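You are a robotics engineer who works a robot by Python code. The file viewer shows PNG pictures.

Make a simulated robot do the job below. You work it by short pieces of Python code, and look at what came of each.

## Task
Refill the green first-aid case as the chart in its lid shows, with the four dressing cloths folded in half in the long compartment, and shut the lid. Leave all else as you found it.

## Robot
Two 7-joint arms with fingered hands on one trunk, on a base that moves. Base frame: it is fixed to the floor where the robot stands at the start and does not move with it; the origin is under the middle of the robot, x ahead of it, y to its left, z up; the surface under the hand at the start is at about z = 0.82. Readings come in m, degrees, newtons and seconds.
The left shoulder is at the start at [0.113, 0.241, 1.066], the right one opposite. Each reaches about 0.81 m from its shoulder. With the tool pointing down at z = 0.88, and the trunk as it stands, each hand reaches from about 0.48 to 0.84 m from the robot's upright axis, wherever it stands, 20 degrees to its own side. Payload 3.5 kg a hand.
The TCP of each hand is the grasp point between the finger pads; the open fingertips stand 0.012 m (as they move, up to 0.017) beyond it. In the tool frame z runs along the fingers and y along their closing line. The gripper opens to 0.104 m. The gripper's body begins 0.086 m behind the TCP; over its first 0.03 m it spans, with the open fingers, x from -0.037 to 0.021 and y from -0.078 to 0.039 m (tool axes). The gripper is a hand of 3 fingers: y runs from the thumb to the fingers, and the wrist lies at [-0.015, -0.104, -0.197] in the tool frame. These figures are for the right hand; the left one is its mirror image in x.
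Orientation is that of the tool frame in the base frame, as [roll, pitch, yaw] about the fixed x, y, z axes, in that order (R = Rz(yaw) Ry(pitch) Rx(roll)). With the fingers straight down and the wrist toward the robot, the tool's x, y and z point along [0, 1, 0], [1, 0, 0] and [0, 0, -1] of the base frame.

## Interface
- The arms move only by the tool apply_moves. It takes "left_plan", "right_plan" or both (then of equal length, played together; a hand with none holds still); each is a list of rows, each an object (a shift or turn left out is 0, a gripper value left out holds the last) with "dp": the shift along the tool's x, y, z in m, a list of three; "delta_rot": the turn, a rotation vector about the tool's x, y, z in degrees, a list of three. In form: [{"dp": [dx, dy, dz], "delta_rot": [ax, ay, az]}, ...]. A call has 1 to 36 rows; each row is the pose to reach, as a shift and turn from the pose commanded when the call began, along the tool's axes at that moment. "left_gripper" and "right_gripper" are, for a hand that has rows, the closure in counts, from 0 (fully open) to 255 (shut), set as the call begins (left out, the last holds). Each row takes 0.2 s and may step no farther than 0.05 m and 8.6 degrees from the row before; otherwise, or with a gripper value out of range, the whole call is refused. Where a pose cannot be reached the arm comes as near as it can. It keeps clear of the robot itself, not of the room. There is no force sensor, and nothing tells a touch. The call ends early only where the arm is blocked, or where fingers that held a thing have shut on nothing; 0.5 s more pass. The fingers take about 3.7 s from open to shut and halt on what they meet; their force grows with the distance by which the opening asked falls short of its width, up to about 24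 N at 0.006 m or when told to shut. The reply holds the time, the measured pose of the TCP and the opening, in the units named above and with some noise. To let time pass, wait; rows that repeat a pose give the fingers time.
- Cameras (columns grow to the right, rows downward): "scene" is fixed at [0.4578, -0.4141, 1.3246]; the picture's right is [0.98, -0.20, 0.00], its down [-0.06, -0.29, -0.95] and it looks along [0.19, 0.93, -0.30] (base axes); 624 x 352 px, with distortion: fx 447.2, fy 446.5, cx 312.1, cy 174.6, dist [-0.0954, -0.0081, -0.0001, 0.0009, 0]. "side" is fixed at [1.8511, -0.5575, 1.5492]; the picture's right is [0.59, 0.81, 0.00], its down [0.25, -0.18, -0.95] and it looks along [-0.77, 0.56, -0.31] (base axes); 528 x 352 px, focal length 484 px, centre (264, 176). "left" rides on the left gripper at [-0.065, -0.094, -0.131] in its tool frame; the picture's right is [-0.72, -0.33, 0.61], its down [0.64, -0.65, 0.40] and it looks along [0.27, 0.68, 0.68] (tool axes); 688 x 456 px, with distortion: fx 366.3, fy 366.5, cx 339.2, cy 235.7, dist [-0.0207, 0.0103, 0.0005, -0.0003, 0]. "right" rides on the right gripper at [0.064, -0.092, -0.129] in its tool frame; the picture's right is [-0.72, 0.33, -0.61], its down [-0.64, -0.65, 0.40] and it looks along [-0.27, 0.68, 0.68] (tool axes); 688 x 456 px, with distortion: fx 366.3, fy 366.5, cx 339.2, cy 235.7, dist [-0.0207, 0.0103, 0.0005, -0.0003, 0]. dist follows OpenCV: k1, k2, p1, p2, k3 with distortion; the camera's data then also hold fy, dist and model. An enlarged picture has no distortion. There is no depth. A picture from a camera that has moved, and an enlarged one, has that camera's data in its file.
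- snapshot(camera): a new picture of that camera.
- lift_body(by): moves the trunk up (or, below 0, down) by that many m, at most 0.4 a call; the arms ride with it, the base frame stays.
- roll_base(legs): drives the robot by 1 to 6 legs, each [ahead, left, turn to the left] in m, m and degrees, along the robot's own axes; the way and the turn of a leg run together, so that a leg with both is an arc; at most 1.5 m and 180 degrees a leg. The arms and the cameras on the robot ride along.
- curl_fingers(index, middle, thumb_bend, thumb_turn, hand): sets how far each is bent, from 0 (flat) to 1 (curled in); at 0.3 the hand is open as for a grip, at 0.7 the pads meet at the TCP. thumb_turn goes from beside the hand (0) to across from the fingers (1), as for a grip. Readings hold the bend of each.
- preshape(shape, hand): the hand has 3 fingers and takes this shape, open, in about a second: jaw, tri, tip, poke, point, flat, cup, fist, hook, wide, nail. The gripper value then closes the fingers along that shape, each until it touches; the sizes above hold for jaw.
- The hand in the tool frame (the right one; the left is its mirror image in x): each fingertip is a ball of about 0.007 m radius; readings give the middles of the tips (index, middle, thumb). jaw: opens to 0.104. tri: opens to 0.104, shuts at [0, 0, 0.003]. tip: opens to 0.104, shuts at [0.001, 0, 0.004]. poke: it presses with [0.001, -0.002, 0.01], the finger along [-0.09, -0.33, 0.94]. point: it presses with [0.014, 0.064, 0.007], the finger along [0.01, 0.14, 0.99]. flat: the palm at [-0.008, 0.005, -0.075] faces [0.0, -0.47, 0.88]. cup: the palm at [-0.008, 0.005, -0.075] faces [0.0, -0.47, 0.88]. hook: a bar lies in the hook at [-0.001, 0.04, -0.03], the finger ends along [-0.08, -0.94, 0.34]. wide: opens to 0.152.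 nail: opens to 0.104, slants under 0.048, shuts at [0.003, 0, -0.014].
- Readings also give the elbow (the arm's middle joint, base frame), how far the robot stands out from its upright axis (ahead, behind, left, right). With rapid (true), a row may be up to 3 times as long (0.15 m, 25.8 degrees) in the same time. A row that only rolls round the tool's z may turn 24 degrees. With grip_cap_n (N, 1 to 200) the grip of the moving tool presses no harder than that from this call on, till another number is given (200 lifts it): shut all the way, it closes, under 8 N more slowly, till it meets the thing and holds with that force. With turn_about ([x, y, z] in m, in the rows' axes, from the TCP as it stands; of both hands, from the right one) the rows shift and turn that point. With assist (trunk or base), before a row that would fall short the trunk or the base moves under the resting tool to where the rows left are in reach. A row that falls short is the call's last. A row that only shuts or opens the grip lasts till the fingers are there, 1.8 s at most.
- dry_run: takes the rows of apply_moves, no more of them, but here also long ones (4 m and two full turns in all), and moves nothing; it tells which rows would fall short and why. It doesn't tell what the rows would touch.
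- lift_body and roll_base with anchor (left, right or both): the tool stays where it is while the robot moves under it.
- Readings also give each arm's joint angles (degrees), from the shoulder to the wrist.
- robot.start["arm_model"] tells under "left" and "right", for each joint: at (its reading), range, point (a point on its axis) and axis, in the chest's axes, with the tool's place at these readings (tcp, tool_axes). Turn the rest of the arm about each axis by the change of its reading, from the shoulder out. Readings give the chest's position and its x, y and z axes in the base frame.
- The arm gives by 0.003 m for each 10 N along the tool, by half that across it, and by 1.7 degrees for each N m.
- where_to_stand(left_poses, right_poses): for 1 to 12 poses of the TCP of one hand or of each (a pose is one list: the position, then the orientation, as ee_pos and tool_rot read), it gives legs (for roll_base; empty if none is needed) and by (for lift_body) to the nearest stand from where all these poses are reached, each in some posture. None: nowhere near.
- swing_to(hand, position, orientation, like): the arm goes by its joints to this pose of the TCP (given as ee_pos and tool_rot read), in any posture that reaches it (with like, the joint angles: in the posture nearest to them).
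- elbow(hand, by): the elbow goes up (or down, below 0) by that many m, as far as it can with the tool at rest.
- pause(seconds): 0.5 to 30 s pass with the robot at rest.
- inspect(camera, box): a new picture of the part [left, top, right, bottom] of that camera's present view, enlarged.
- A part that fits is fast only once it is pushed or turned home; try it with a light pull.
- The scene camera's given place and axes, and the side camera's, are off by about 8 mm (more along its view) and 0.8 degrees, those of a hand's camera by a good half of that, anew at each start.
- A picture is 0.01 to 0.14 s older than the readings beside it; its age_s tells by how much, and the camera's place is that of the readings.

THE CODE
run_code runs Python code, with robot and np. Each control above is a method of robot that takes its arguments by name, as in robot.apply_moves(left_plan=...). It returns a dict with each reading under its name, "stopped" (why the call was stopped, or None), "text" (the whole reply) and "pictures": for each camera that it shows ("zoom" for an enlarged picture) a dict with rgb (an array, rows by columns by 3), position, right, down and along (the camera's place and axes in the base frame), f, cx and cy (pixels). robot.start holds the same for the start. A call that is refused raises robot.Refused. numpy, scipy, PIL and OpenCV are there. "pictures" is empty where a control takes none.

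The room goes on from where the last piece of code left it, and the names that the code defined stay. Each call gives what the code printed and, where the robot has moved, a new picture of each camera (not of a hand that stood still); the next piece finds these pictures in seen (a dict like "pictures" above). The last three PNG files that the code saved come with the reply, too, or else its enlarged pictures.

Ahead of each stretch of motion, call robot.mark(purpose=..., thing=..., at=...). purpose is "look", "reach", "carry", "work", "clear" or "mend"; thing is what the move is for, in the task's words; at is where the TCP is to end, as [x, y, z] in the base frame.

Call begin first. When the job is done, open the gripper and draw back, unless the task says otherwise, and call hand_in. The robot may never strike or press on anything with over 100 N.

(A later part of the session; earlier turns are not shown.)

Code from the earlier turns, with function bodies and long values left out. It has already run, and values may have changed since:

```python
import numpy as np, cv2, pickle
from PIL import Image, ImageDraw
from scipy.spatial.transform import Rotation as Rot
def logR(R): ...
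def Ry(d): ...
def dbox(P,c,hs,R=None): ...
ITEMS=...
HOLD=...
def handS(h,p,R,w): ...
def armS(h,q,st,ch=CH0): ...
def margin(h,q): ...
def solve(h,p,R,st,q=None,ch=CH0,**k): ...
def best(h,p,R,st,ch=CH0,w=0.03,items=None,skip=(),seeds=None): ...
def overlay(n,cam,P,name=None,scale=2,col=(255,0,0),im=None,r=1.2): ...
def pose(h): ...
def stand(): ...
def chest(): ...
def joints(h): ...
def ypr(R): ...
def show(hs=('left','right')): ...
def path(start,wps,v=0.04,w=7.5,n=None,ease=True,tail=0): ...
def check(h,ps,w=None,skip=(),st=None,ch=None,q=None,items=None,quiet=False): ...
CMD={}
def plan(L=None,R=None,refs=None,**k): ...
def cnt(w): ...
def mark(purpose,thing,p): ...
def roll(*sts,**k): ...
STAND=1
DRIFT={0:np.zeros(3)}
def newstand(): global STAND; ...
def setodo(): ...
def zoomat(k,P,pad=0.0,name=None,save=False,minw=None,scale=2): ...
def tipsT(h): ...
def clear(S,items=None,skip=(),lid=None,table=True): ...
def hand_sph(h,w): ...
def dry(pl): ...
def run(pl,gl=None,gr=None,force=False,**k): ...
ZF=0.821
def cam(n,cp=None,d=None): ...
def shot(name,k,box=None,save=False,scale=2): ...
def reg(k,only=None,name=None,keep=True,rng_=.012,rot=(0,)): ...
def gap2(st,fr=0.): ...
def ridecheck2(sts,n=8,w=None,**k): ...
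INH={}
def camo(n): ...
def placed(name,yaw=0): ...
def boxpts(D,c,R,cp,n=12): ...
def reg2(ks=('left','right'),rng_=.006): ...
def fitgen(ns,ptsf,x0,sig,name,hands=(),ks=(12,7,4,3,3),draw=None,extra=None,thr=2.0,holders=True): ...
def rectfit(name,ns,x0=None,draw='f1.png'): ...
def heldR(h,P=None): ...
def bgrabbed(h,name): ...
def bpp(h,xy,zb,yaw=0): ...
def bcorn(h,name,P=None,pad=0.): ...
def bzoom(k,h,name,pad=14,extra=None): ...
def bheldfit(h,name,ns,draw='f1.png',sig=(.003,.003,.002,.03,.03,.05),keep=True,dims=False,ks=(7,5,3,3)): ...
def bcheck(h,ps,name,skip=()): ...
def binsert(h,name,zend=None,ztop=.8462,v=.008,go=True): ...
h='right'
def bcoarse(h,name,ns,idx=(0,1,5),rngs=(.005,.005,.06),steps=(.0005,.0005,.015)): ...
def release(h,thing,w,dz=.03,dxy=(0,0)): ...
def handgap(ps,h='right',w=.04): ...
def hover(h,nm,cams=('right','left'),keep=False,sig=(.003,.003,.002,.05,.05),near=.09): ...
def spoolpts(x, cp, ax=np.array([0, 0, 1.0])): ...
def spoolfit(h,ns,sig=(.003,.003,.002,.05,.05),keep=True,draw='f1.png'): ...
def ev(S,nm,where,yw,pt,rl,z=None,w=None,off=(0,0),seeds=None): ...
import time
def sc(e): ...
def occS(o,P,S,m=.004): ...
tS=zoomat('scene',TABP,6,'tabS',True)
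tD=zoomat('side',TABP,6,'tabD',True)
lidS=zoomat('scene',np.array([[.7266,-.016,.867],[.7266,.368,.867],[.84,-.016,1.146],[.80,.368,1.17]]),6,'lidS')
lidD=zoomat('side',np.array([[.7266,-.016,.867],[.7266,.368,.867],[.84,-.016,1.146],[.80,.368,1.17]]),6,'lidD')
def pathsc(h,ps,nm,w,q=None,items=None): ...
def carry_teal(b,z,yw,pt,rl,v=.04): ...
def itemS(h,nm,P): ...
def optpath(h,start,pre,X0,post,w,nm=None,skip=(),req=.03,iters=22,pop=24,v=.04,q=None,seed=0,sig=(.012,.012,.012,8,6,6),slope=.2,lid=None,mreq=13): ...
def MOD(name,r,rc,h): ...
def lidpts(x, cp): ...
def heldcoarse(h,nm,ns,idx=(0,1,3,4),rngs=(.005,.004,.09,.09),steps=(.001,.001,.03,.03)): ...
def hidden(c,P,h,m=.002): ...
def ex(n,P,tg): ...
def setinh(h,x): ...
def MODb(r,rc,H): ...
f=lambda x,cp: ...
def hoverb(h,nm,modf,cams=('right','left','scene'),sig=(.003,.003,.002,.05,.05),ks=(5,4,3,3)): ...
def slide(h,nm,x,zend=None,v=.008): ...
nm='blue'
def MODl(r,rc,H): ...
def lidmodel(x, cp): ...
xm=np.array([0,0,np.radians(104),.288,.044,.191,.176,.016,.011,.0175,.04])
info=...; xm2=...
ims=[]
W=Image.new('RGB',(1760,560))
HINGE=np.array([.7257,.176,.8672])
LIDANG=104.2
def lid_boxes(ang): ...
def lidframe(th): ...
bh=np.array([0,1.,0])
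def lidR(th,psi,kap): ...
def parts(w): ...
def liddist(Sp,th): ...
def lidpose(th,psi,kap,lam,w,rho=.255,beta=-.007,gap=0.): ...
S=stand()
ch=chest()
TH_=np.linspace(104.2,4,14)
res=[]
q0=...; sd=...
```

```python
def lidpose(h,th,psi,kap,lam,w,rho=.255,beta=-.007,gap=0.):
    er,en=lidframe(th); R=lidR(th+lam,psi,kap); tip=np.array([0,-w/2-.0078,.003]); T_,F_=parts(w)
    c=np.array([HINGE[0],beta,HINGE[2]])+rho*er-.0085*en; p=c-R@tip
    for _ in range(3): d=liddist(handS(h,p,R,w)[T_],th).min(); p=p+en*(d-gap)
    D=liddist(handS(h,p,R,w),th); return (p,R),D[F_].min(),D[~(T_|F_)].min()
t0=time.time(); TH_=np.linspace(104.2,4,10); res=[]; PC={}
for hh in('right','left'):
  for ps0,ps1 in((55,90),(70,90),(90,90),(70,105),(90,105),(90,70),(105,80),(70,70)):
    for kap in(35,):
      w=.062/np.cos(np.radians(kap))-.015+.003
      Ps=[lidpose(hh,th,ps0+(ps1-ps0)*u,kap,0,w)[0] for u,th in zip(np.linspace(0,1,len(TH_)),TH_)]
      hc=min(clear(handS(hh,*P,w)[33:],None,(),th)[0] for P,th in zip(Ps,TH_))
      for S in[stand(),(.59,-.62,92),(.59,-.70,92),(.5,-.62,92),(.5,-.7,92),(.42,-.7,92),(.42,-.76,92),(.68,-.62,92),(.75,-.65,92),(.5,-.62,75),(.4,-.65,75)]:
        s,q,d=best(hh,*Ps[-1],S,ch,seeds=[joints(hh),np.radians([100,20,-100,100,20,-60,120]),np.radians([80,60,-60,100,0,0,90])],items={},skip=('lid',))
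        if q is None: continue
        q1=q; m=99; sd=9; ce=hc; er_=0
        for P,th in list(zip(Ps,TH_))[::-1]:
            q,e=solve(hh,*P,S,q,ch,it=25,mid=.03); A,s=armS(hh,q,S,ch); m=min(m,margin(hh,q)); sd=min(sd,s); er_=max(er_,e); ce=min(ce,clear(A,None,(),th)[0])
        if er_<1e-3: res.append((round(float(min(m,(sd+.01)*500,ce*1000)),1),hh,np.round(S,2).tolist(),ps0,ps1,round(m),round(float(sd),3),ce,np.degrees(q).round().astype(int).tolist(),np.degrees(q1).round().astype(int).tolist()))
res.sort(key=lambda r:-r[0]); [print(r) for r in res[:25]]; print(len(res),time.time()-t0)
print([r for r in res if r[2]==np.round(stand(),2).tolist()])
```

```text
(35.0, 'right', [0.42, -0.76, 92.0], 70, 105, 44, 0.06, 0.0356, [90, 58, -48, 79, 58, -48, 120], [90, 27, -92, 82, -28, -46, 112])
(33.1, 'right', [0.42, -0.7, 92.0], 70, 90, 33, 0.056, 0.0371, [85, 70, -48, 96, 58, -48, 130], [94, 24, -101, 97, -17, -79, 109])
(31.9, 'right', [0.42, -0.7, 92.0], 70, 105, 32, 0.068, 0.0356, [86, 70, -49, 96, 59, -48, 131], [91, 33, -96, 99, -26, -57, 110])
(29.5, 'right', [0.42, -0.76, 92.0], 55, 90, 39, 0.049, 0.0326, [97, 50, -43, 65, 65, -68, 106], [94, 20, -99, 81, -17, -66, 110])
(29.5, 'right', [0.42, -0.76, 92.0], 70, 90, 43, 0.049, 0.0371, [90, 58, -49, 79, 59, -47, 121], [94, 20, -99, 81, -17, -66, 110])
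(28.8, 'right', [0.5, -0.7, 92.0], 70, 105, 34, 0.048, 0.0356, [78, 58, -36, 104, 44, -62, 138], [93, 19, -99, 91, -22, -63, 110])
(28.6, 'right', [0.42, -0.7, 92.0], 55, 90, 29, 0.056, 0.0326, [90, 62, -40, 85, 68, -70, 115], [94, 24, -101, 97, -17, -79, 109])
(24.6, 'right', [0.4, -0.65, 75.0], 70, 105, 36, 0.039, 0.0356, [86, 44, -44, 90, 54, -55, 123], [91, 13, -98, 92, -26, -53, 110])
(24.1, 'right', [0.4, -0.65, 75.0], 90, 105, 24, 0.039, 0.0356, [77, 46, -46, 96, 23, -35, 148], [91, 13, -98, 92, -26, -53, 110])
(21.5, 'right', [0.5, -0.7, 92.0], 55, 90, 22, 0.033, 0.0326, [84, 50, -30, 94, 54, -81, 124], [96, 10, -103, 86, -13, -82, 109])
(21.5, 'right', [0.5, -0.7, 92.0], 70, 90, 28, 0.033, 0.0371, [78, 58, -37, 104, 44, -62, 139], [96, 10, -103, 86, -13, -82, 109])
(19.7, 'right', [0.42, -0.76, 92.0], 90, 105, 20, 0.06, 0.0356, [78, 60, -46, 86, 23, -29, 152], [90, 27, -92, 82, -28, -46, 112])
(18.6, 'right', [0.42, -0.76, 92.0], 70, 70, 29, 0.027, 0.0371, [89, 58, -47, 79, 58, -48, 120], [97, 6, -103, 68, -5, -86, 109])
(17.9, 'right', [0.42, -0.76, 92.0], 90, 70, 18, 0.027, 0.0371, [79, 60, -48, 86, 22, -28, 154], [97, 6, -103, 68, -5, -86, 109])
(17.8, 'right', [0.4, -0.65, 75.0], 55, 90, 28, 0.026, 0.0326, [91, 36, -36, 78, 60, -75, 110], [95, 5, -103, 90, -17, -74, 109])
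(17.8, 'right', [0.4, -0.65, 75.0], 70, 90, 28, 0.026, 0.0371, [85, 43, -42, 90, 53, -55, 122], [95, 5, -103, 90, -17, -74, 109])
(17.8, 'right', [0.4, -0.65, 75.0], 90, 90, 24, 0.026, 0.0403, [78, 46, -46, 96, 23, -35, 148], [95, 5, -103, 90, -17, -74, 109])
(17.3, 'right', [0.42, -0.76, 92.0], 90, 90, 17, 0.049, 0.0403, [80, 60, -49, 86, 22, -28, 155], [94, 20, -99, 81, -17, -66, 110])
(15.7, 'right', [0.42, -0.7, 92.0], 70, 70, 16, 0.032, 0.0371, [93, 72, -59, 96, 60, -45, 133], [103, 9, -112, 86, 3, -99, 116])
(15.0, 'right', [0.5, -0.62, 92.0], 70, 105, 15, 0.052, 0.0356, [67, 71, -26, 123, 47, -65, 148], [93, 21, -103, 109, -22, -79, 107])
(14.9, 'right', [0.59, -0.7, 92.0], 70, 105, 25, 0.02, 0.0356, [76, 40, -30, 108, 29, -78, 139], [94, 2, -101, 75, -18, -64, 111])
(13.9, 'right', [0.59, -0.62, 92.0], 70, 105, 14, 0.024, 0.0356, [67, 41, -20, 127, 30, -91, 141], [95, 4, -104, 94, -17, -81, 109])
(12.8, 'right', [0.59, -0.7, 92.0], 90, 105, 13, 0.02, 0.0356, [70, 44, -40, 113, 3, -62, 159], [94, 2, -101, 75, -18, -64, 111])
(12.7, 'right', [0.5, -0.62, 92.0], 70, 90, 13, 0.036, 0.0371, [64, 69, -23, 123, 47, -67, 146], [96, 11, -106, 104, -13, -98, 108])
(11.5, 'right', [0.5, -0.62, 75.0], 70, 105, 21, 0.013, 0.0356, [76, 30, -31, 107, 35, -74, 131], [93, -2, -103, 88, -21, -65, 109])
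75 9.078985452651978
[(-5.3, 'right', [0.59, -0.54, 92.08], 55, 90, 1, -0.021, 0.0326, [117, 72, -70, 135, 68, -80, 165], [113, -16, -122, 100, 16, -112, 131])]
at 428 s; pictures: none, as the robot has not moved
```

```python
LL=.2876
def boxd(Sp,b): return dbox(Sp[:,:3],*b)-Sp[:,3]
def tabpose(th,psi,kap,w,out=.0105,beta=.17,gap=0.,lam=0,h='right'):
    er,en=lidframe(th); R=lidR(th+lam,psi,kap); tip=np.array([0,-w/2-.0078,.003]); T_,F_=parts(w); B=lid_boxes(th)
    c=np.array([HINGE[0],beta,HINGE[2]])+(LL+out)*er+.002*en; p=c-R@tip
    for _ in range(3): d=boxd(handS(h,p,R,w)[T_],B[5]).min(); p=p+en*(d-gap)
    Hs=handS(h,p,R,w); D=np.min([boxd(Hs,b) for b in B[:5]],0)
    return (p,R),round(D[F_].min(),4),round(D[T_].min(),4),round(D[~(T_|F_)].min(),4)
for psi in(50,60,70):
    for kap in(25,30,35):
        w=.051/np.cos(np.radians(kap))-.015+.002; P,f_,t_,o_=tabpose(4,psi,kap,w); P0=tabpose(0,psi,kap,w)[0]
        tips=[P[0]+P[1]@np.array(t)-HINGE for t in([.006,w/2+.007,.004],[-.011,w/2+.007,.004])]; er,en=lidframe(4)
        print(psi,kap,round(w,4),'fing',f_,'thumb-wall',t_,'rest',o_,'finger rho',[round(t@er-LL,4) for t in tips],'env',clear(handS('right',*P0,w),None,('lid',)))
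t0=time.time(); res=[]; TH_=np.linspace(104.2,0,10); hh='right'
for ps0,ps1 in((50,50),(60,60),(70,70),(60,70),(70,60),(70,50)):
    kap=32; w=.051/np.cos(np.radians(kap))-.013
    Ps=[tabpose(th,ps0+(ps1-ps0)*u,kap,w)[0] for u,th in zip(np.linspace(0,1,len(TH_)),TH_)]
    for S in[(.45,-.6,92),(.38,-.6,92),(.32,-.6,92),(.38,-.59,100),(.32,-.58,85),(.38,-.59,80),(.28,-.55,75),(.25,-.55,92),(.22,-.5,70)]:
        s,q,d=best(hh,*Ps[-1],S,ch,seeds=[np.radians([94,24,-101,97,-17,-79,109])],items={},skip=('lid',))
        if q is None: continue
        q1=q; m=99; sd=9; ce=9; er_=0
        for P,th in list(zip(Ps,TH_))[::-1]:
            q,e=solve(hh,*P,S,q,ch,it=25,mid=.03); A,s=armS(hh,q,S,ch); m=min(m,margin(hh,q)); sd=min(sd,s); er_=max(er_,e); ce=min(ce,clear(A,None,(),th)[0])
        if er_<1e-3: res.append((round(float(min(m,(sd+.01)*500,ce*1000)),1),S,np.round(gap2(S),3).tolist(),ps0,ps1,round(m),round(float(sd),3),ce,np.degrees(q).round().astype(int).tolist(),np.degrees(q1).round().astype(int).tolist()))
res.sort(key=lambda r:-r[0]); [print(r) for r in res[:25]]; print(len(res),time.time()-t0)
```

```text
50 25 0.0433 fing 0.0041 thumb-wall 0.002 rest 0.0338 finger rho [np.float64(-0.0013), np.float64(-0.0143)] env (0.0027, 'case')
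50 30 0.0459 fing 0.0036 thumb-wall 0.002 rest 0.0342 finger rho [np.float64(-0.005), np.float64(-0.018)] env (0.0025, 'case')
50 35 0.0493 fing 0.0026 thumb-wall 0.0019 rest 0.0346 finger rho [np.float64(-0.009), np.float64(-0.0221)] env (0.0023, 'case')
60 25 0.0433 fing 0.0037 thumb-wall 0.0021 rest 0.0208 finger rho [np.float64(0.003), np.float64(-0.0118)] env (0.0027, 'case')
60 30 0.0459 fing 0.001 thumb-wall 0.0021 rest 0.0207 finger rho [np.float64(0.0001), np.float64(-0.0146)] env (0.0021, 'case')
60 35 0.0493 fing -0.0017 thumb-wall 0.0024 rest 0.0209 finger rho [np.float64(-0.0031), np.float64(-0.0178)] env (0.002, 'case')
70 25 0.0433 fing -0.0032 thumb-wall 0.0031 rest 0.0016 finger rho [np.float64(0.0074), np.float64(-0.0085)] env (0.0022, 'case')
70 30 0.0459 fing -0.0073 thumb-wall 0.005 rest 0.0003 finger rho [np.float64(0.0055), np.float64(-0.0105)] env (0.0022, 'case')
70 35 0.0493 fing -0.0067 thumb-wall 0.0078 rest -0.0015 finger rho [np.float64(0.0033), np.float64(-0.0127)] env (0.0021, 'case')
(17.9, (0.32, -0.6, 92), [0.129, 0.095], 60, 60, 24, 0.026, 0.0207, [111, 42, -33, 29, 59, -66, 77], [90, 5, -98, 59, -14, -89, 105])
(17.9, (0.32, -0.6, 92), [0.129, 0.095], 70, 60, 25, 0.026, 0.0201, [98, 50, -34, 51, 63, -55, 91], [90, 5, -98, 59, -14, -89, 105])
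(10.8, (0.25, -0.55, 92), [0.079, 0.082], 70, 50, 14, 0.043, 0.0108, [92, 49, -4, 49, 53, -68, 75], [79, 16, -80, 77, -29, -102, 93])
(10.5, (0.25, -0.55, 92), [0.079, 0.082], 60, 60, 17, 0.055, 0.0105, [116, 50, -38, 24, 68, -68, 67], [90, 23, -99, 86, -16, -98, 105])
(10.5, (0.25, -0.55, 92), [0.079, 0.082], 70, 60, 17, 0.055, 0.0105, [100, 61, -39, 49, 78, -55, 82], [90, 23, -99, 86, -16, -98, 105])
(9.5, (0.32, -0.58, 85), [0.118, 0.076], 60, 70, 25, 0.021, 0.0095, [112, 34, -34, 27, 60, -64, 78], [90, 2, -100, 63, -17, -80, 107])
(9.4, (0.28, -0.55, 75), [0.104, 0.066], 70, 70, 19, 0.009, 0.0122, [108, 26, -36, 28, 67, -51, 76], [89, -4, -101, 61, -19, -75, 108])
(9.0, (0.32, -0.6, 92), [0.129, 0.095], 70, 50, 18, 0.008, 0.023, [96, 49, -28, 51, 60, -57, 90], [90, -5, -96, 42, -12, -92, 104])
(8.7, (0.32, -0.58, 85), [0.118, 0.076], 70, 70, 25, 0.021, 0.0087, [100, 42, -36, 50, 62, -54, 92], [90, 2, -100, 63, -17, -80, 107])
(8.2, (0.32, -0.58, 85), [0.118, 0.076], 60, 60, 17, 0.006, 0.0231, [111, 33, -29, 27, 56, -65, 78], [90, -6, -98, 51, -14, -86, 105])
(8.2, (0.32, -0.58, 85), [0.118, 0.076], 70, 60, 17, 0.006, 0.0213, [98, 40, -31, 50, 58, -56, 91], [90, -6, -98, 51, -14, -86, 105])
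(7.8, (0.38, -0.6, 92), [0.125, 0.079], 60, 70, 25, 0.019, 0.0078, [101, 44, -31, 52, 55, -70, 95], [90, 2, -99, 57, -16, -82, 107])
(7.7, (0.32, -0.6, 92), [0.129, 0.095], 60, 70, 27, 0.038, 0.0077, [112, 43, -38, 29, 63, -64, 78], [90, 13, -99, 69, -17, -82, 108])
(7.3, (0.32, -0.6, 92), [0.129, 0.095], 70, 70, 32, 0.038, 0.0073, [100, 52, -40, 51, 67, -53, 92], [90, 13, -99, 69, -17, -82, 108])
(6.2, (0.38, -0.6, 92), [0.125, 0.079], 60, 60, 15, 0.002, 0.0192, [100, 43, -27, 52, 52, -71, 94], [89, -8, -97, 43, -13, -86, 105])
(6.2, (0.38, -0.6, 92), [0.125, 0.079], 70, 60, 15, 0.002, 0.0178, [91, 48, -28, 65, 52, -60, 104], [89, -8, -97, 43, -13, -86, 105])
(6.1, (0.38, -0.59, 100), [0.102, 0.07], 60, 60, 14, 0.034, 0.0061, [93, 61, -26, 64, 60, -73, 98], [90, 10, -97, 66, -13, -99, 104])
(6.0, (0.38, -0.6, 92), [0.125, 0.079], 70, 70, 25, 0.019, 0.006, [93, 50, -33, 65, 55, -58, 105], [90, 2, -99, 57, -16, -82, 107])
(5.7, (0.38, -0.59, 100), [0.102, 0.07], 50, 50, 11, 0.014, 0.0057, [103, 35, 19, 49, 10, -95, 72], [76, -1, -64, 51, -44, -95, 89])
(5.6, (0.38, -0.59, 100), [0.102, 0.07], 70, 60, 15, 0.034, 0.0056, [83, 67, -28, 76, 61, -58, 109], [90, 10, -97, 66, -13, -99, 104])
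(2.9, (0.38, -0.59, 100), [0.102, 0.07], 70, 50, 17, 0.014, 0.0029, [82, 32, 24, 76, 22, -84, 79], [76, -1, -64, 51, -44, -95, 89])
(2.3, (0.25, -0.55, 92), [0.079, 0.082], 70, 70, 26, 0.064, 0.0023, [103, 62, -48, 49, 83, -53, 82], [90, 30, -101, 92, -19, -89, 108])
(2.3, (0.25, -0.55, 92), [0.079, 0.082], 60, 70, 22, 0.064, 0.0023, [117, 51, -45, 24, 74, -67, 68], [90, 30, -101, 92, -19, -89, 108])
(1.9, (0.28, -0.55, 75), [0.104, 0.066], 70, 60, 10, -0.006, 0.0247, [107, 25, -30, 28, 62, -53, 75], [89, -13, -99, 50, -16, -82, 105])
(-0.5, (0.38, -0.59, 100), [0.102, 0.07], 60, 70, 20, 0.046, -0.0005, [95, 63, -32, 64, 63, -71, 99], [90, 18, -99, 76, -16, -92, 106])
29 1.4813168048858643
at 428 s; pictures: none, as the robot has not moved
```

```python
p0,R_=CMD[h]; ps=[CMD[h]]+path(CMD[h],[(p0+[.004,-.001,.022],R_),(p0+[.006,-.012,.05],R_)],n=3,ease=False)
I2=dict(ITEMS); I2['blue']=['c',HOLD['blue'],.0117,.0815,ZF]
for P in ps: print(clear(handS(h,*P,.04),I2))
check(h,ps,w=.04,skip=('blue',))
mark('clear','blue eye-wash bottle',ps[-1][0]); run({h:(CMD[h],ps)},None,cnt(.04))
CP_=np.array([[a,b,z] for a in(.438,.7256) for b in(-.016,.368) for z in(.82,.90)])
zoomat('scene',CP_,2,'cS',True); zoomat('left',CP_,2,'cL',True)
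zoomat('scene',np.array([[.74,-.016,.88],[.74,.368,.88],[.83,-.016,1.14],[.80,.368,1.14]]),2,'cC',True)
```

```text
(0.0064, 'blue')
(0.0082, 'blue')
(0.0223, 'blue')
(0.0346, 'blue')
  right: n=4 ikerr=0.0000 margin=(15, 3) hand=(0.0218, 'case', 0) arm=(0.0722, 'lid', 0) self=(0.076, 0) qend=[ 95.  40. -79. 129.  32. -74. 119.]
  dry: every row is in reach
  right at [0.602  0.0148 0.9492] [84.48 11.3  40.9 ] err mm [ 0.9  0.1 -0.4] w 0.0382
at 431 s; pictures: scene, right, side, cS.png, cL.png, cC.png
```

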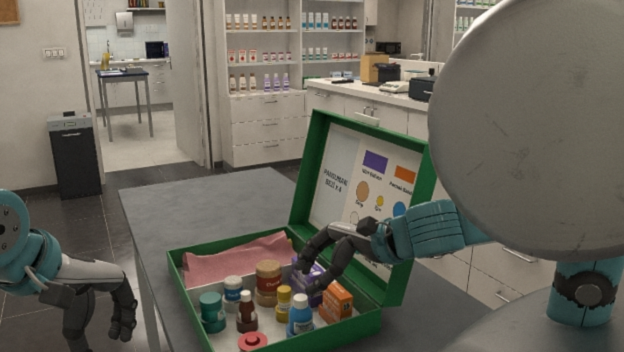

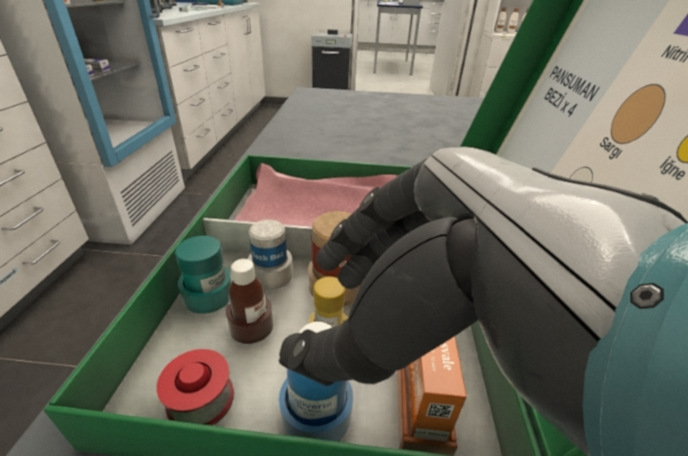

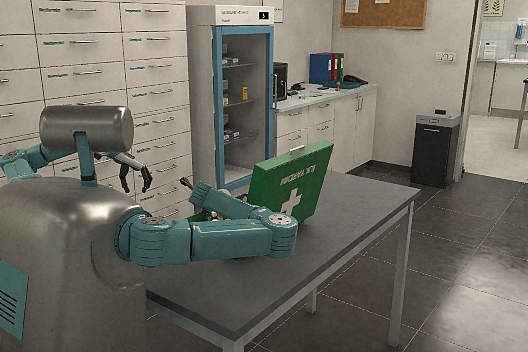

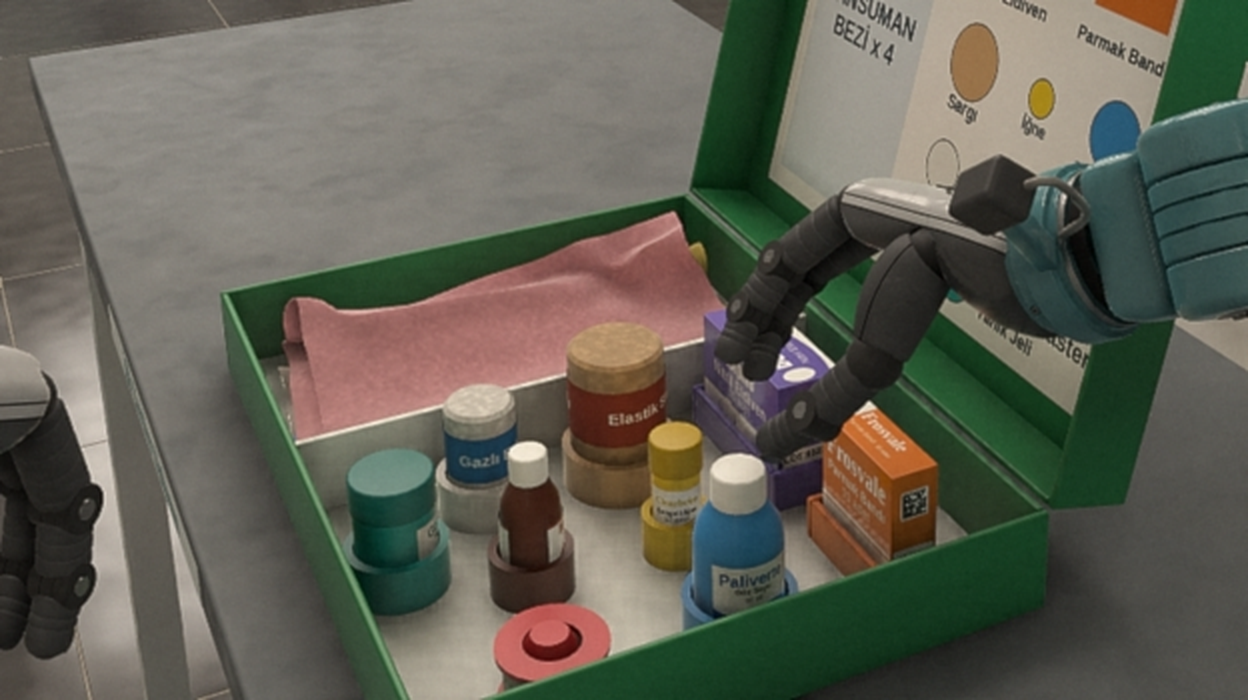

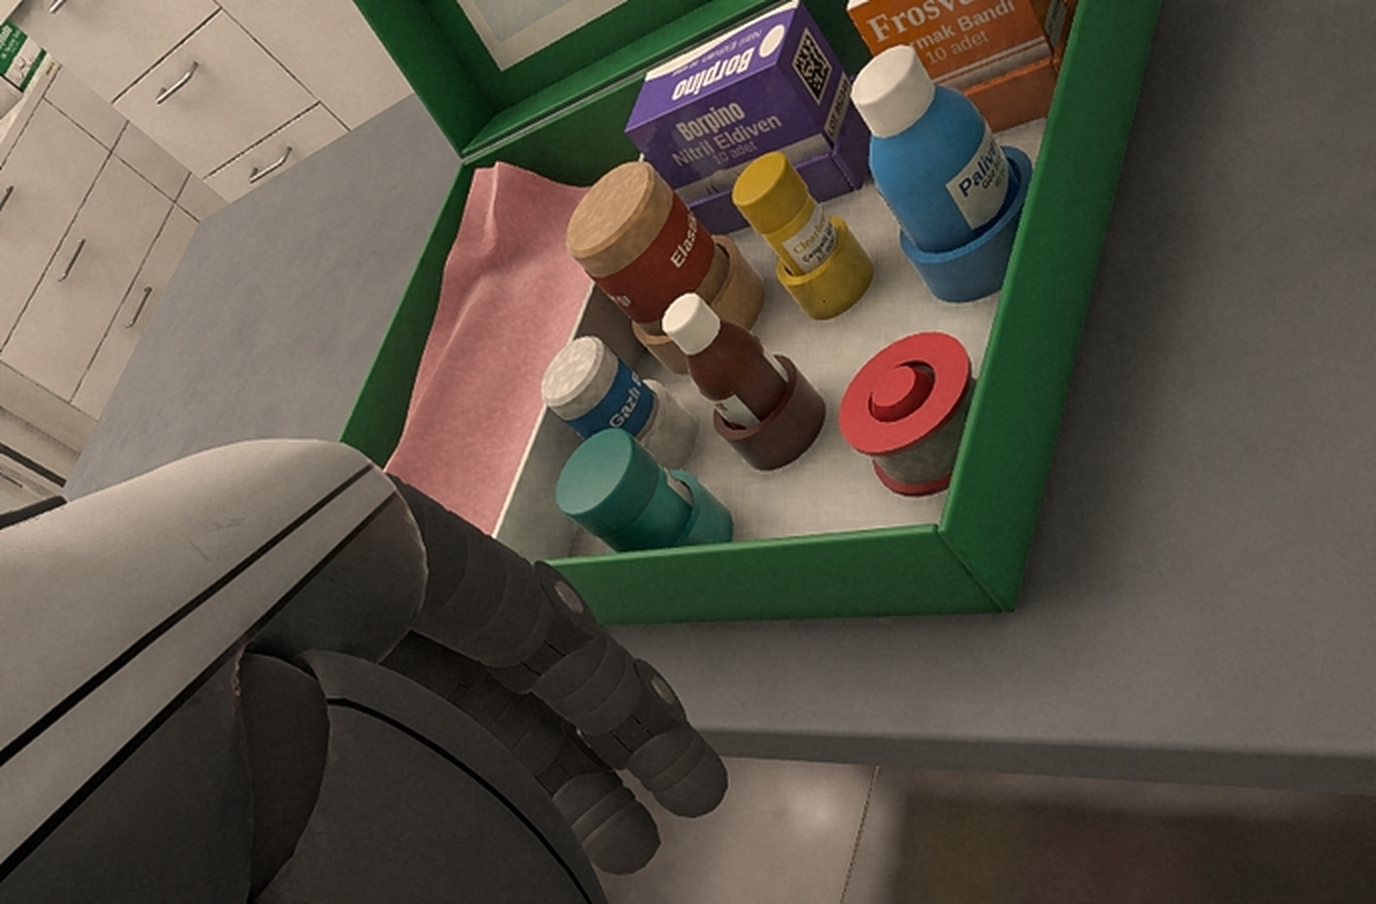

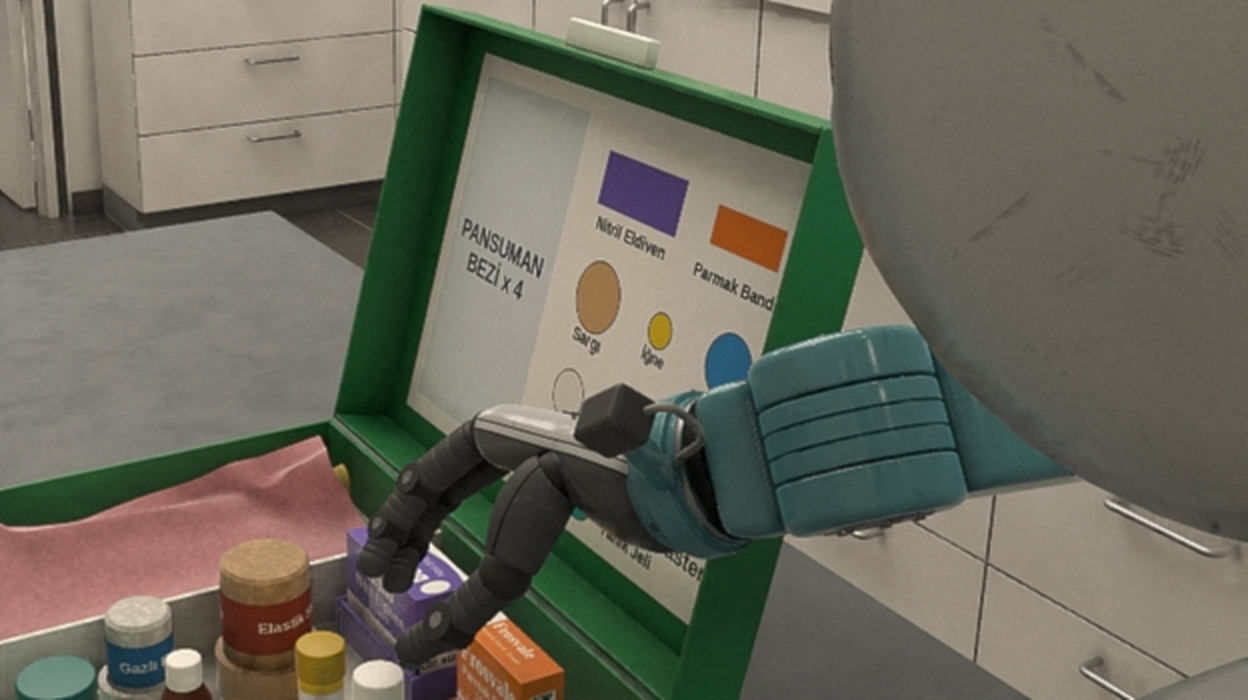

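```python
SL=(.43,-.71,92.); ridecheck2([SL])
kap=33; wl=.062/np.cos(np.radians(kap))-.012
mark('reach','lid of the first-aid case',lidpose(h,104.2,72,kap,0,wl)[0][0])
r=roll(SL); print(r['stopped']); newstand(); show()
reg('left',rng_=.015); reg2(); reg('right',keep=False,name='g0.png',rng_=.005) if False else None
```

```text
left (0.1492, 'case') [ 0.144 -0.23   0.975]
right (0.0325, 'blue') [ 0.445 -0.156  0.949]
gap 0.047
[[-0.1655, 0.1641, -0.08]] -> [ 0.4309 -0.7119 91.6795]
None
t 432.6 stand [ 0.4309 -0.7119 91.6795] chest [0.0952 0.0009 1.0724]
  left [ 0.1459 -0.2289  0.975 ] [46.38 -0.   -0.1 ] w 0.0391 q [106.9, 73.9, -70.9, 117.6, 100.5, -71.2, 0.3] tips [[-0.0058, 0.0269, 0.0033], [0.0108, 0.0271, 0.0036], [0.0001, -0.0281, 0.0026]]
  right [ 0.4467 -0.1576  0.9491] [83.98 11.3  40.9 ] w 0.0382 q [97.1, 40.1, -80.9, 129.3, 32.2, -73.2, 120.5] tips [[0.007, 0.0266, 0.0046], [-0.0117, 0.0272, 0.0036], [0.0004, -0.0281, 0.0025]]
p140 left 223 hand shift mm [-5.1 -0.3  0. ] deg 0.16 med px 0.15
[224, 0] right hand shift mm [-0.1  0.   0. ] deg -0.02 med px 0.14
at 433 s; pictures: scene, right, left, side, 1251_zoom.png, 1254_zoom.png, 1257_zoom.png
```

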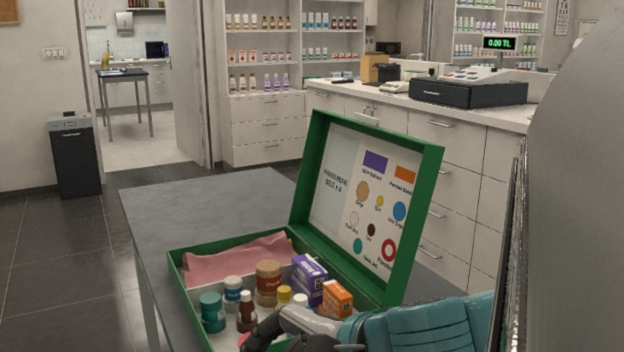

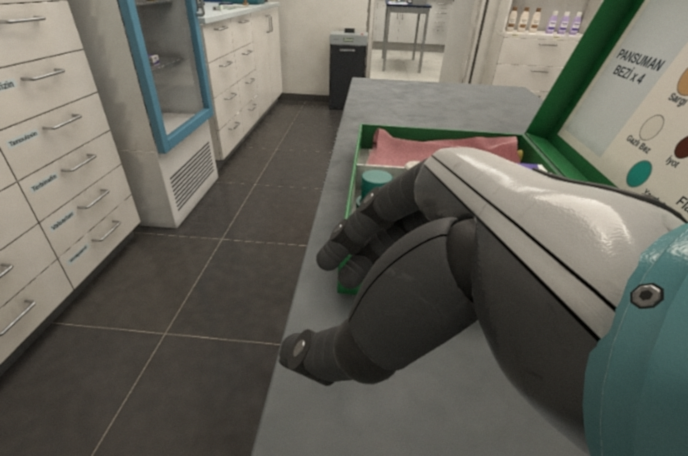

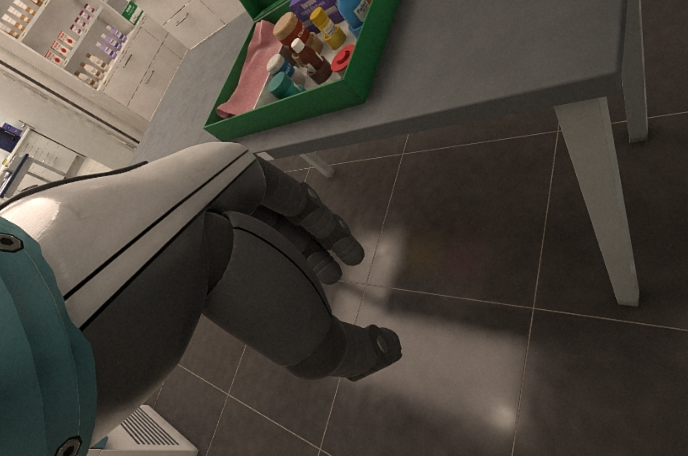

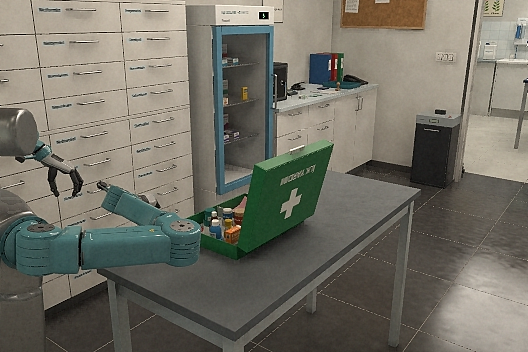

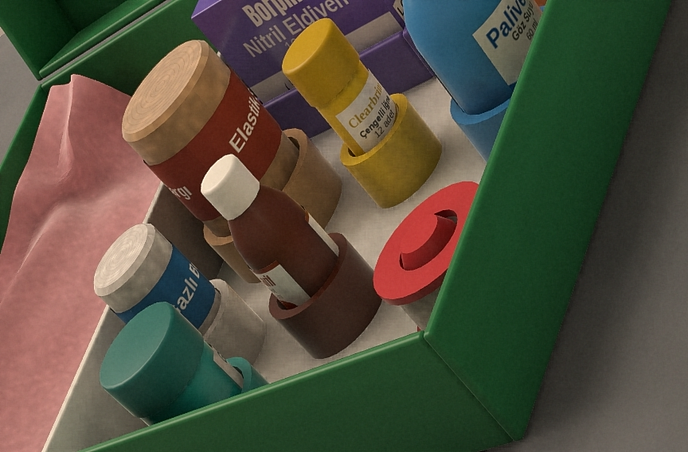

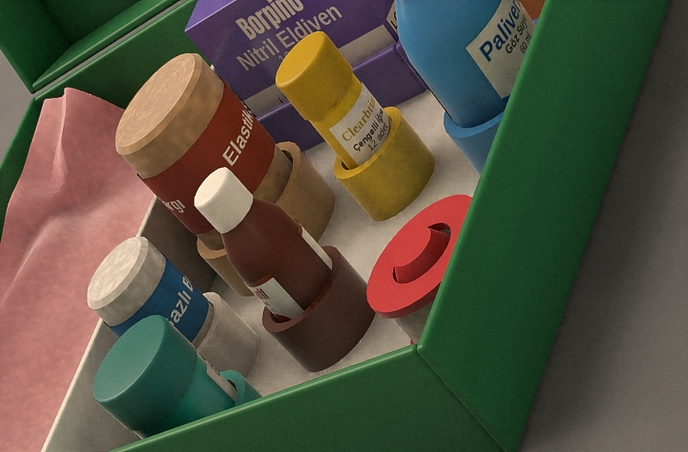

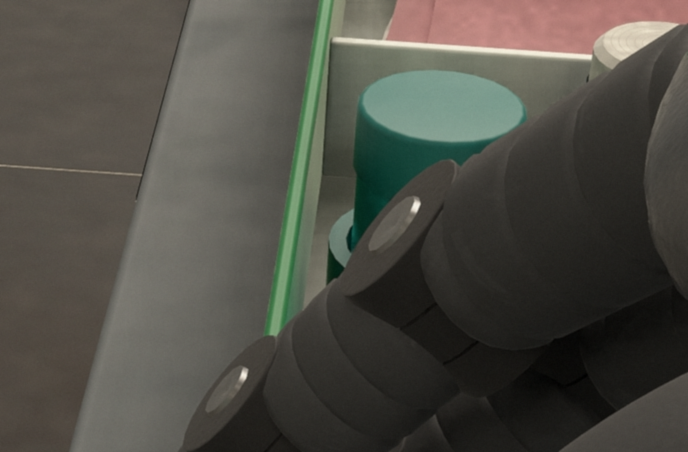

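```python
DRIFT[STAND][:2]+=[.0027,0]; setodo(); show((h,))
def psi_of(th): return 70+(98-70)*(104.2-th)/100
TH_=np.linspace(104.2,4.2,11)
for wl in(.062,.064):
    print(wl,[np.round(lidpose(h,th,psi_of(th),kap,0,wl)[1:],4).tolist() for th in TH_[::2]])
wl=.064; wa=.076
G0=lidpose(h,104.2,70,kap,0,wa,gap=.008)[0]; print(G0[0],[lidpose(h,104.2,70,kap,0,wa,gap=.008)[1:]])
PRE=(G0[0]+[0,-.055,0],G0[1])
for P in path(PRE,[G0],n=6,ease=False): T_,F_=parts(wa); D=liddist(handS(h,*P,wa),104.2); print(D[T_].min().round(4),D[F_].min().round(4),D[~(T_|F_)].min().round(4))
p0,R_=pose(h); mid=((p0+PRE[0])/2+[0,-.035,.02],Rot.from_rotvec(logR(PRE[1]@R_.T)*.5).as_matrix()@R_)
pl=plan(R=[mid,PRE],v=.04); q=check(h,pl[h][1],w=wa); dry(pl); print(np.degrees(np.linalg.norm(logR(PRE[1]@R_.T))))
q=check(h,path(PRE,[G0]),w=wa,q=q,skip=('lid',))
for th in TH_:
    P=lidpose(h,th,psi_of(th),kap,0,wl)[0]; q,e=solve(h,*P,stand(),q,chest(),it=40,mid=.03); A,s=armS(h,q,stand(),chest()); print(round(th),P[0].round(3),np.degrees(q).round().astype(int),round(margin(h,q)),round(s,3),clear(A,None,(),th),clear(handS(h,*P,wl),None,('lid',),th))
```

```text
t 432.6 stand [ 0.4295 -0.7113 91.8156] chest [0.0952 0.0009 1.0724]
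  right [ 0.4439 -0.1571  0.9491] [84.12 11.3  40.9 ] w 0.0382 q [97.1, 40.1, -80.9, 129.3, 32.2, -73.2, 120.5] tips [[0.007, 0.0266, 0.0046], [-0.0117, 0.0272, 0.0036], [0.0004, -0.0281, 0.0025]]
0.062 [[0.0038, 0.0379], [0.0038, 0.0393], [0.0038, 0.0404], [0.0038, 0.041], [0.0038, 0.0407], [0.0038, 0.039]]
0.064 [[0.0055, 0.0381], [0.0055, 0.0395], [0.0055, 0.0406], [0.0055, 0.0414], [0.0055, 0.041], [0.0055, 0.0392]]
[0.8046 0.0141 1.1024] [(np.float64(0.0035559412473782984), np.float64(0.03104620555348167))]
0.0334 0.0036 0.0654
0.0258 0.0036 0.0577
0.0192 0.0036 0.0502
0.0144 0.0036 0.0433
0.0129 0.0036 0.0371
0.0077 0.0036 0.031
  right: n=13 ikerr=0.0000 margin=(7, 3) hand=(-0.0047, 'lid', 11) arm=(0.1676, 'table', 0) self=(0.082, 0) qend=[ 92.  78. -57. 108.  55. -50. 143.]
  dry: every row is in reach
68.20115990686085
  right: n=3 ikerr=0.0000 margin=(31, 0) hand=(0.227, 'case', 0) arm=(0.2178, 'table', 2) self=(0.108, 2) qend=[ 93.  67. -57.  95.  54. -49. 136.]
104 [0.812 0.011 1.102] [ 92  69 -56  95  55 -49 135] 37 0.108 (0.1462, 'lid') (0.2296, 'case')
94 [0.77  0.011 1.114] [ 94  64 -58 100  43 -56 138] 34 0.105 (0.1477, 'lid') (0.2274, 'orange')
84 [0.726 0.012 1.119] [ 96  59 -60 105  32 -62 138] 34 0.1 (0.1493, 'lid') (0.2205, 'orange')
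74 [0.682 0.012 1.116] [ 96  54 -63 107  22 -68 136] 36 0.094 (0.1508, 'lid') (0.2037, 'blue')
64 [0.639 0.012 1.105] [ 97  48 -67 109  13 -72 132] 35 0.088 (0.1518, 'lid') (0.1828, 'blue')
54 [0.599 0.012 1.087] [ 96  43 -71 109   5 -74 129] 35 0.082 (0.1523, 'lid') (0.1595, 'blue')
44 [0.562 0.012 1.063] [ 95  39 -76 108  -3 -75 124] 36 0.076 (0.1524, 'lid') (0.1356, 'blue')
34 [0.529 0.012 1.032] [ 94  35 -81 106 -10 -74 120] 38 0.071 (0.1475, 'table') (0.1147, 'blue')
24 [0.503 0.012 0.996] [ 93  32 -86 103 -16 -72 116] 41 0.066 (0.1363, 'table') (0.0882, 'case')
14 [0.483 0.012 0.955] [ 91  29 -91  99 -21 -69 112] 45 0.063 (0.1066, 'table') (0.046, 'case')
4 [0.471 0.012 0.912] [ 89  27 -96  95 -25 -66 108] 49 0.06 (0.0691, 'table') (0.002, 'case')
at 433 s; pictures: scene, side
```

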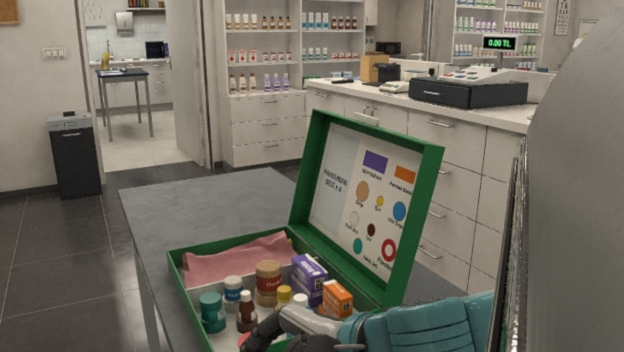

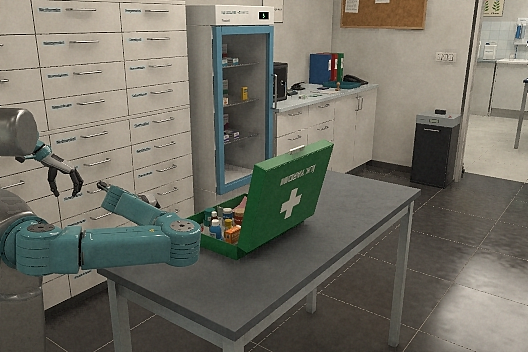

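```python
wa=.08; er0,en0=lidframe(104.2)
GC=lidpose(h,104.2,70,kap,0,wl)[0]; G0=(GC[0]-en0*.0025,GC[1]); PRE=(G0[0]+[0,-.078,0],G0[1])
for P in path(PRE,[G0],n=6,ease=False): T_,F_=parts(wa); D=liddist(handS(h,*P,wa),104.2); print(D[T_].min().round(4),D[F_].min().round(4),D[~(T_|F_)].min().round(4))
print(handS(h,*PRE,wa)[:,1].max(),ypr(PRE[1]))
Rm=lambda u:Rot.from_rotvec(logR(PRE[1]@R_.T)*u).as_matrix()@R_
for b1,b2 in((-.11,-.09),(-.09,-.085)):
    pl=plan(R=[(np.array([.57,b1,1.0]),Rm(.33)),(np.array([.72,b2,1.07]),Rm(.78)),PRE],v=.04); q=check(h,pl[h][1],w=wa)
dry(pl)
```

```text
0.0537 0.0115 0.0871
0.0414 0.0097 0.0757
0.0296 0.0097 0.0646
0.019 0.0097 0.0543
0.0114 0.0097 0.045
0.0076 0.0097 0.0363
-0.037342083429516774 [-33.98 -69.5   65.64]
  right: n=12 ikerr=0.0000 margin=(14, 0) hand=(0.0171, 'lid', 10) arm=(0.166, 'table', 0) self=(0.082, 0) qend=[ 91.  83. -57. 113.  56. -49. 144.]
  right: n=13 ikerr=0.0000 margin=(15, 0) hand=(0.0167, 'lid', 11) arm=(0.1657, 'table', 0) self=(0.081, 0) qend=[ 90.  83. -56. 113.  56. -49. 144.]
  dry: every row is in reach
at 433 s; pictures: scene, side
```

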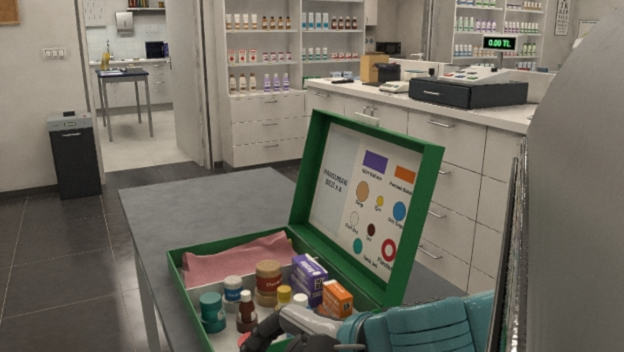

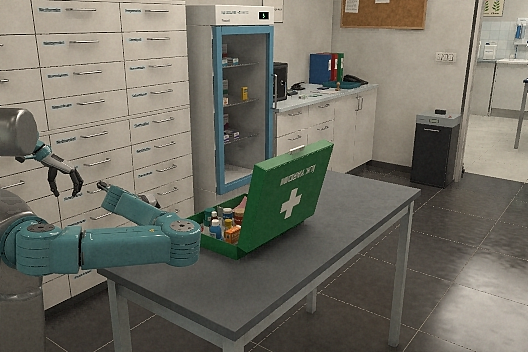

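```python
pl=plan(R=[(np.array([.57,-.115,1.0]),Rm(.33)),(np.array([.72,-.095,1.07]),Rm(.78)),PRE],v=.04); check(h,pl[h][1],w=wa)
run(pl,None,cnt(wa)); show((h,))
def lidov(n,th,name,scale=2):
    c=cam(n); P,_,tg=lidmodel(np.r_[0,0,np.radians(th),LL,.043,.1923,.176,.016,.0113,.0178,.0395],c['position']); P=P[(tg!='h')&((P-c['position'])@c['along']>.03)]
    im=overlay(n,c,P,scale=scale,r=1.8); T_=tipsT(h) if False else None; im.save(name)
f=shot('fL','right'); lidov(f,104.2,'f1.png')
n=zoomat('scene',np.array([pose(h)[0]+[i*.07,j*.07,k*.07] for i in(-1,1) for j in(-1,1) for k in(-1,1)]),4); lidov(n,104.2,'f2.png')
```

```text
right: n=12 ikerr=0.0000 margin=(14, 0) hand=(0.018, 'lid', 10) arm=(0.1661, 'table', 0) self=(0.082, 0) qend=[ 91.  83. -57. 113.  56. -49. 144.]
  dry: every row is in reach
  right at [ 0.8092 -0.0669  1.1019] [-34.38 -70.1   65.6 ] err mm [ 0.   0.1 -0.5] w 0.0826
t 435.4 stand [ 0.429  -0.7117 91.8156] chest [0.0954 0.0006 1.0722]
  right [ 0.8092 -0.0669  1.1019] [-34.38 -70.1   65.6 ] w 0.0826 q [93.0, 83.5, -59.4, 113.1, 56.5, -48.5, 144.5] tips [[0.0065, 0.0474, 0.0038], [-0.0114, 0.0469, 0.0044], [0.0002, -0.0478, 0.0027]]
at 435 s; pictures: scene, right, side, f1.png, f2.png
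```

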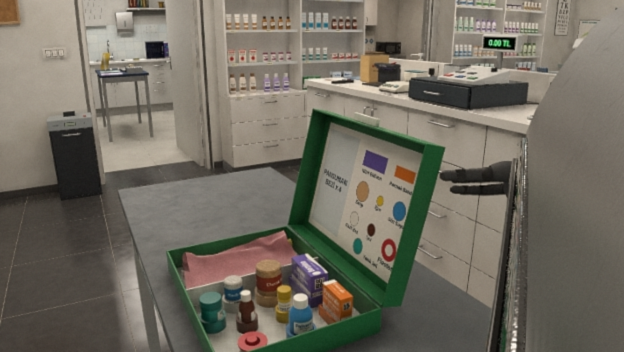

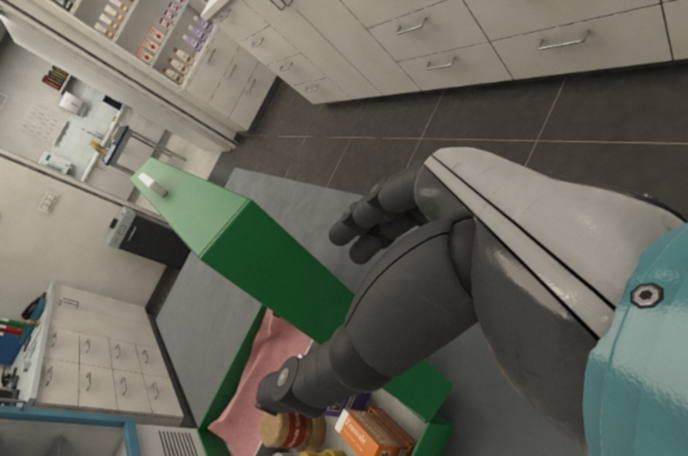

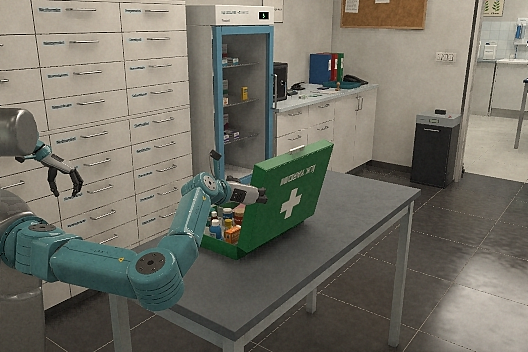

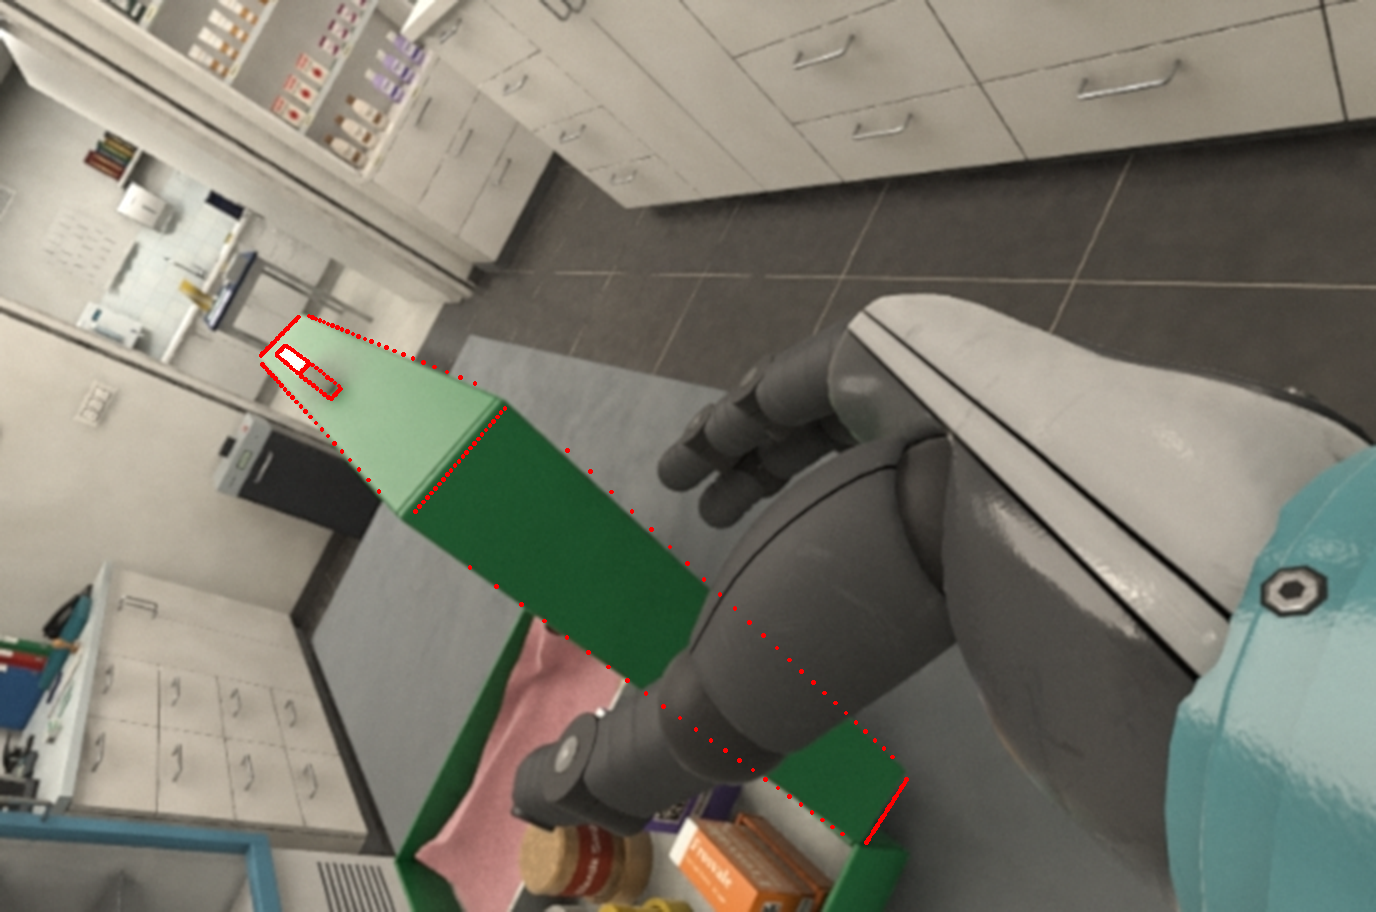

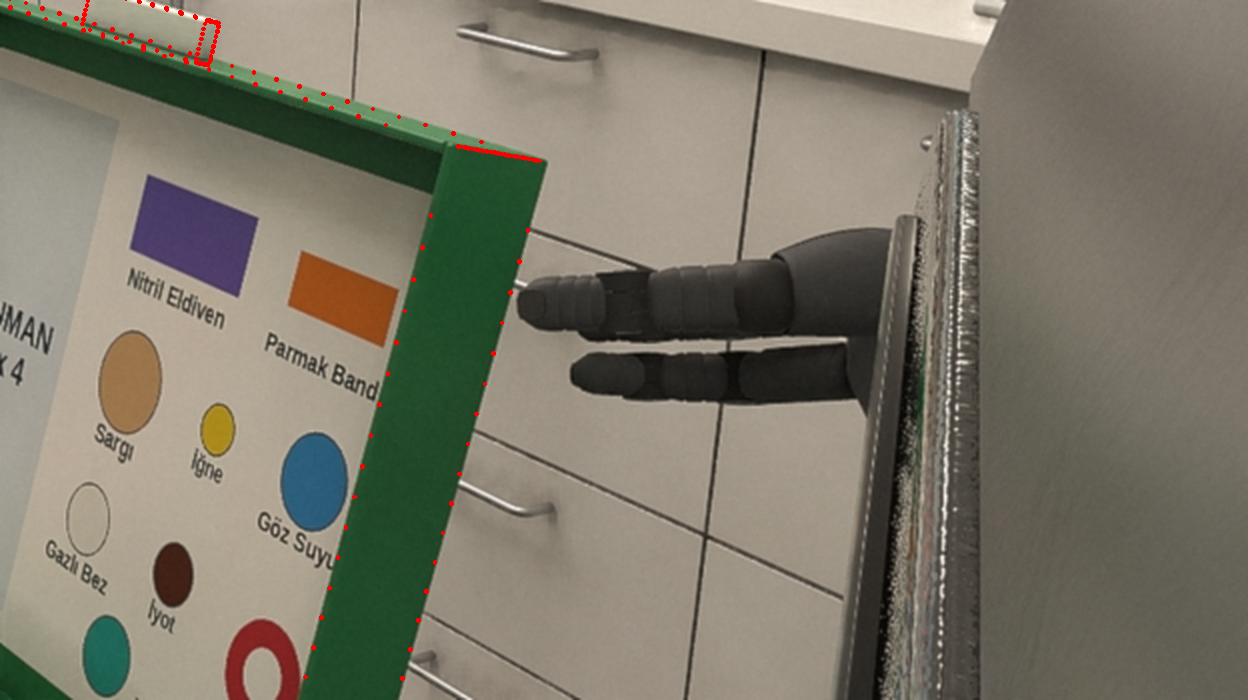

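```python
def lidfit(n,th,sig=(.004,.004,.002,1e-6),draw=None,ks=(6,4,3,3),hands=('right',)):
    def f(x,cp):
        P,Pt,tg=lidmodel(np.r_[0,0,np.radians(th)+x[3],LL,.043,.1923,.176,.016,.0113,.0178,.0395],cp-x[:3]); return P+x[:3],Pt+x[:3],tg
    x,info,sd=fitgen([n],f,np.zeros(4),sig,None,hands=hands,ks=ks,extra=lambda n,P,tg:tg=='s',holders=False,draw=draw); print('lid off mm',(x[:3]*1e3).round(1),'ang',round(th+np.degrees(x[3]),2),info,(sd*1e3).round(1)); return x
xo=lidfit(f,104.2)
```

```text
lid off mm [-0.3  2.4  0.6] ang 104.2 [('right', 119, 0.37)] [0.1 0.2 0.2]
at 435 s; pictures: none, as the robot has not moved
```

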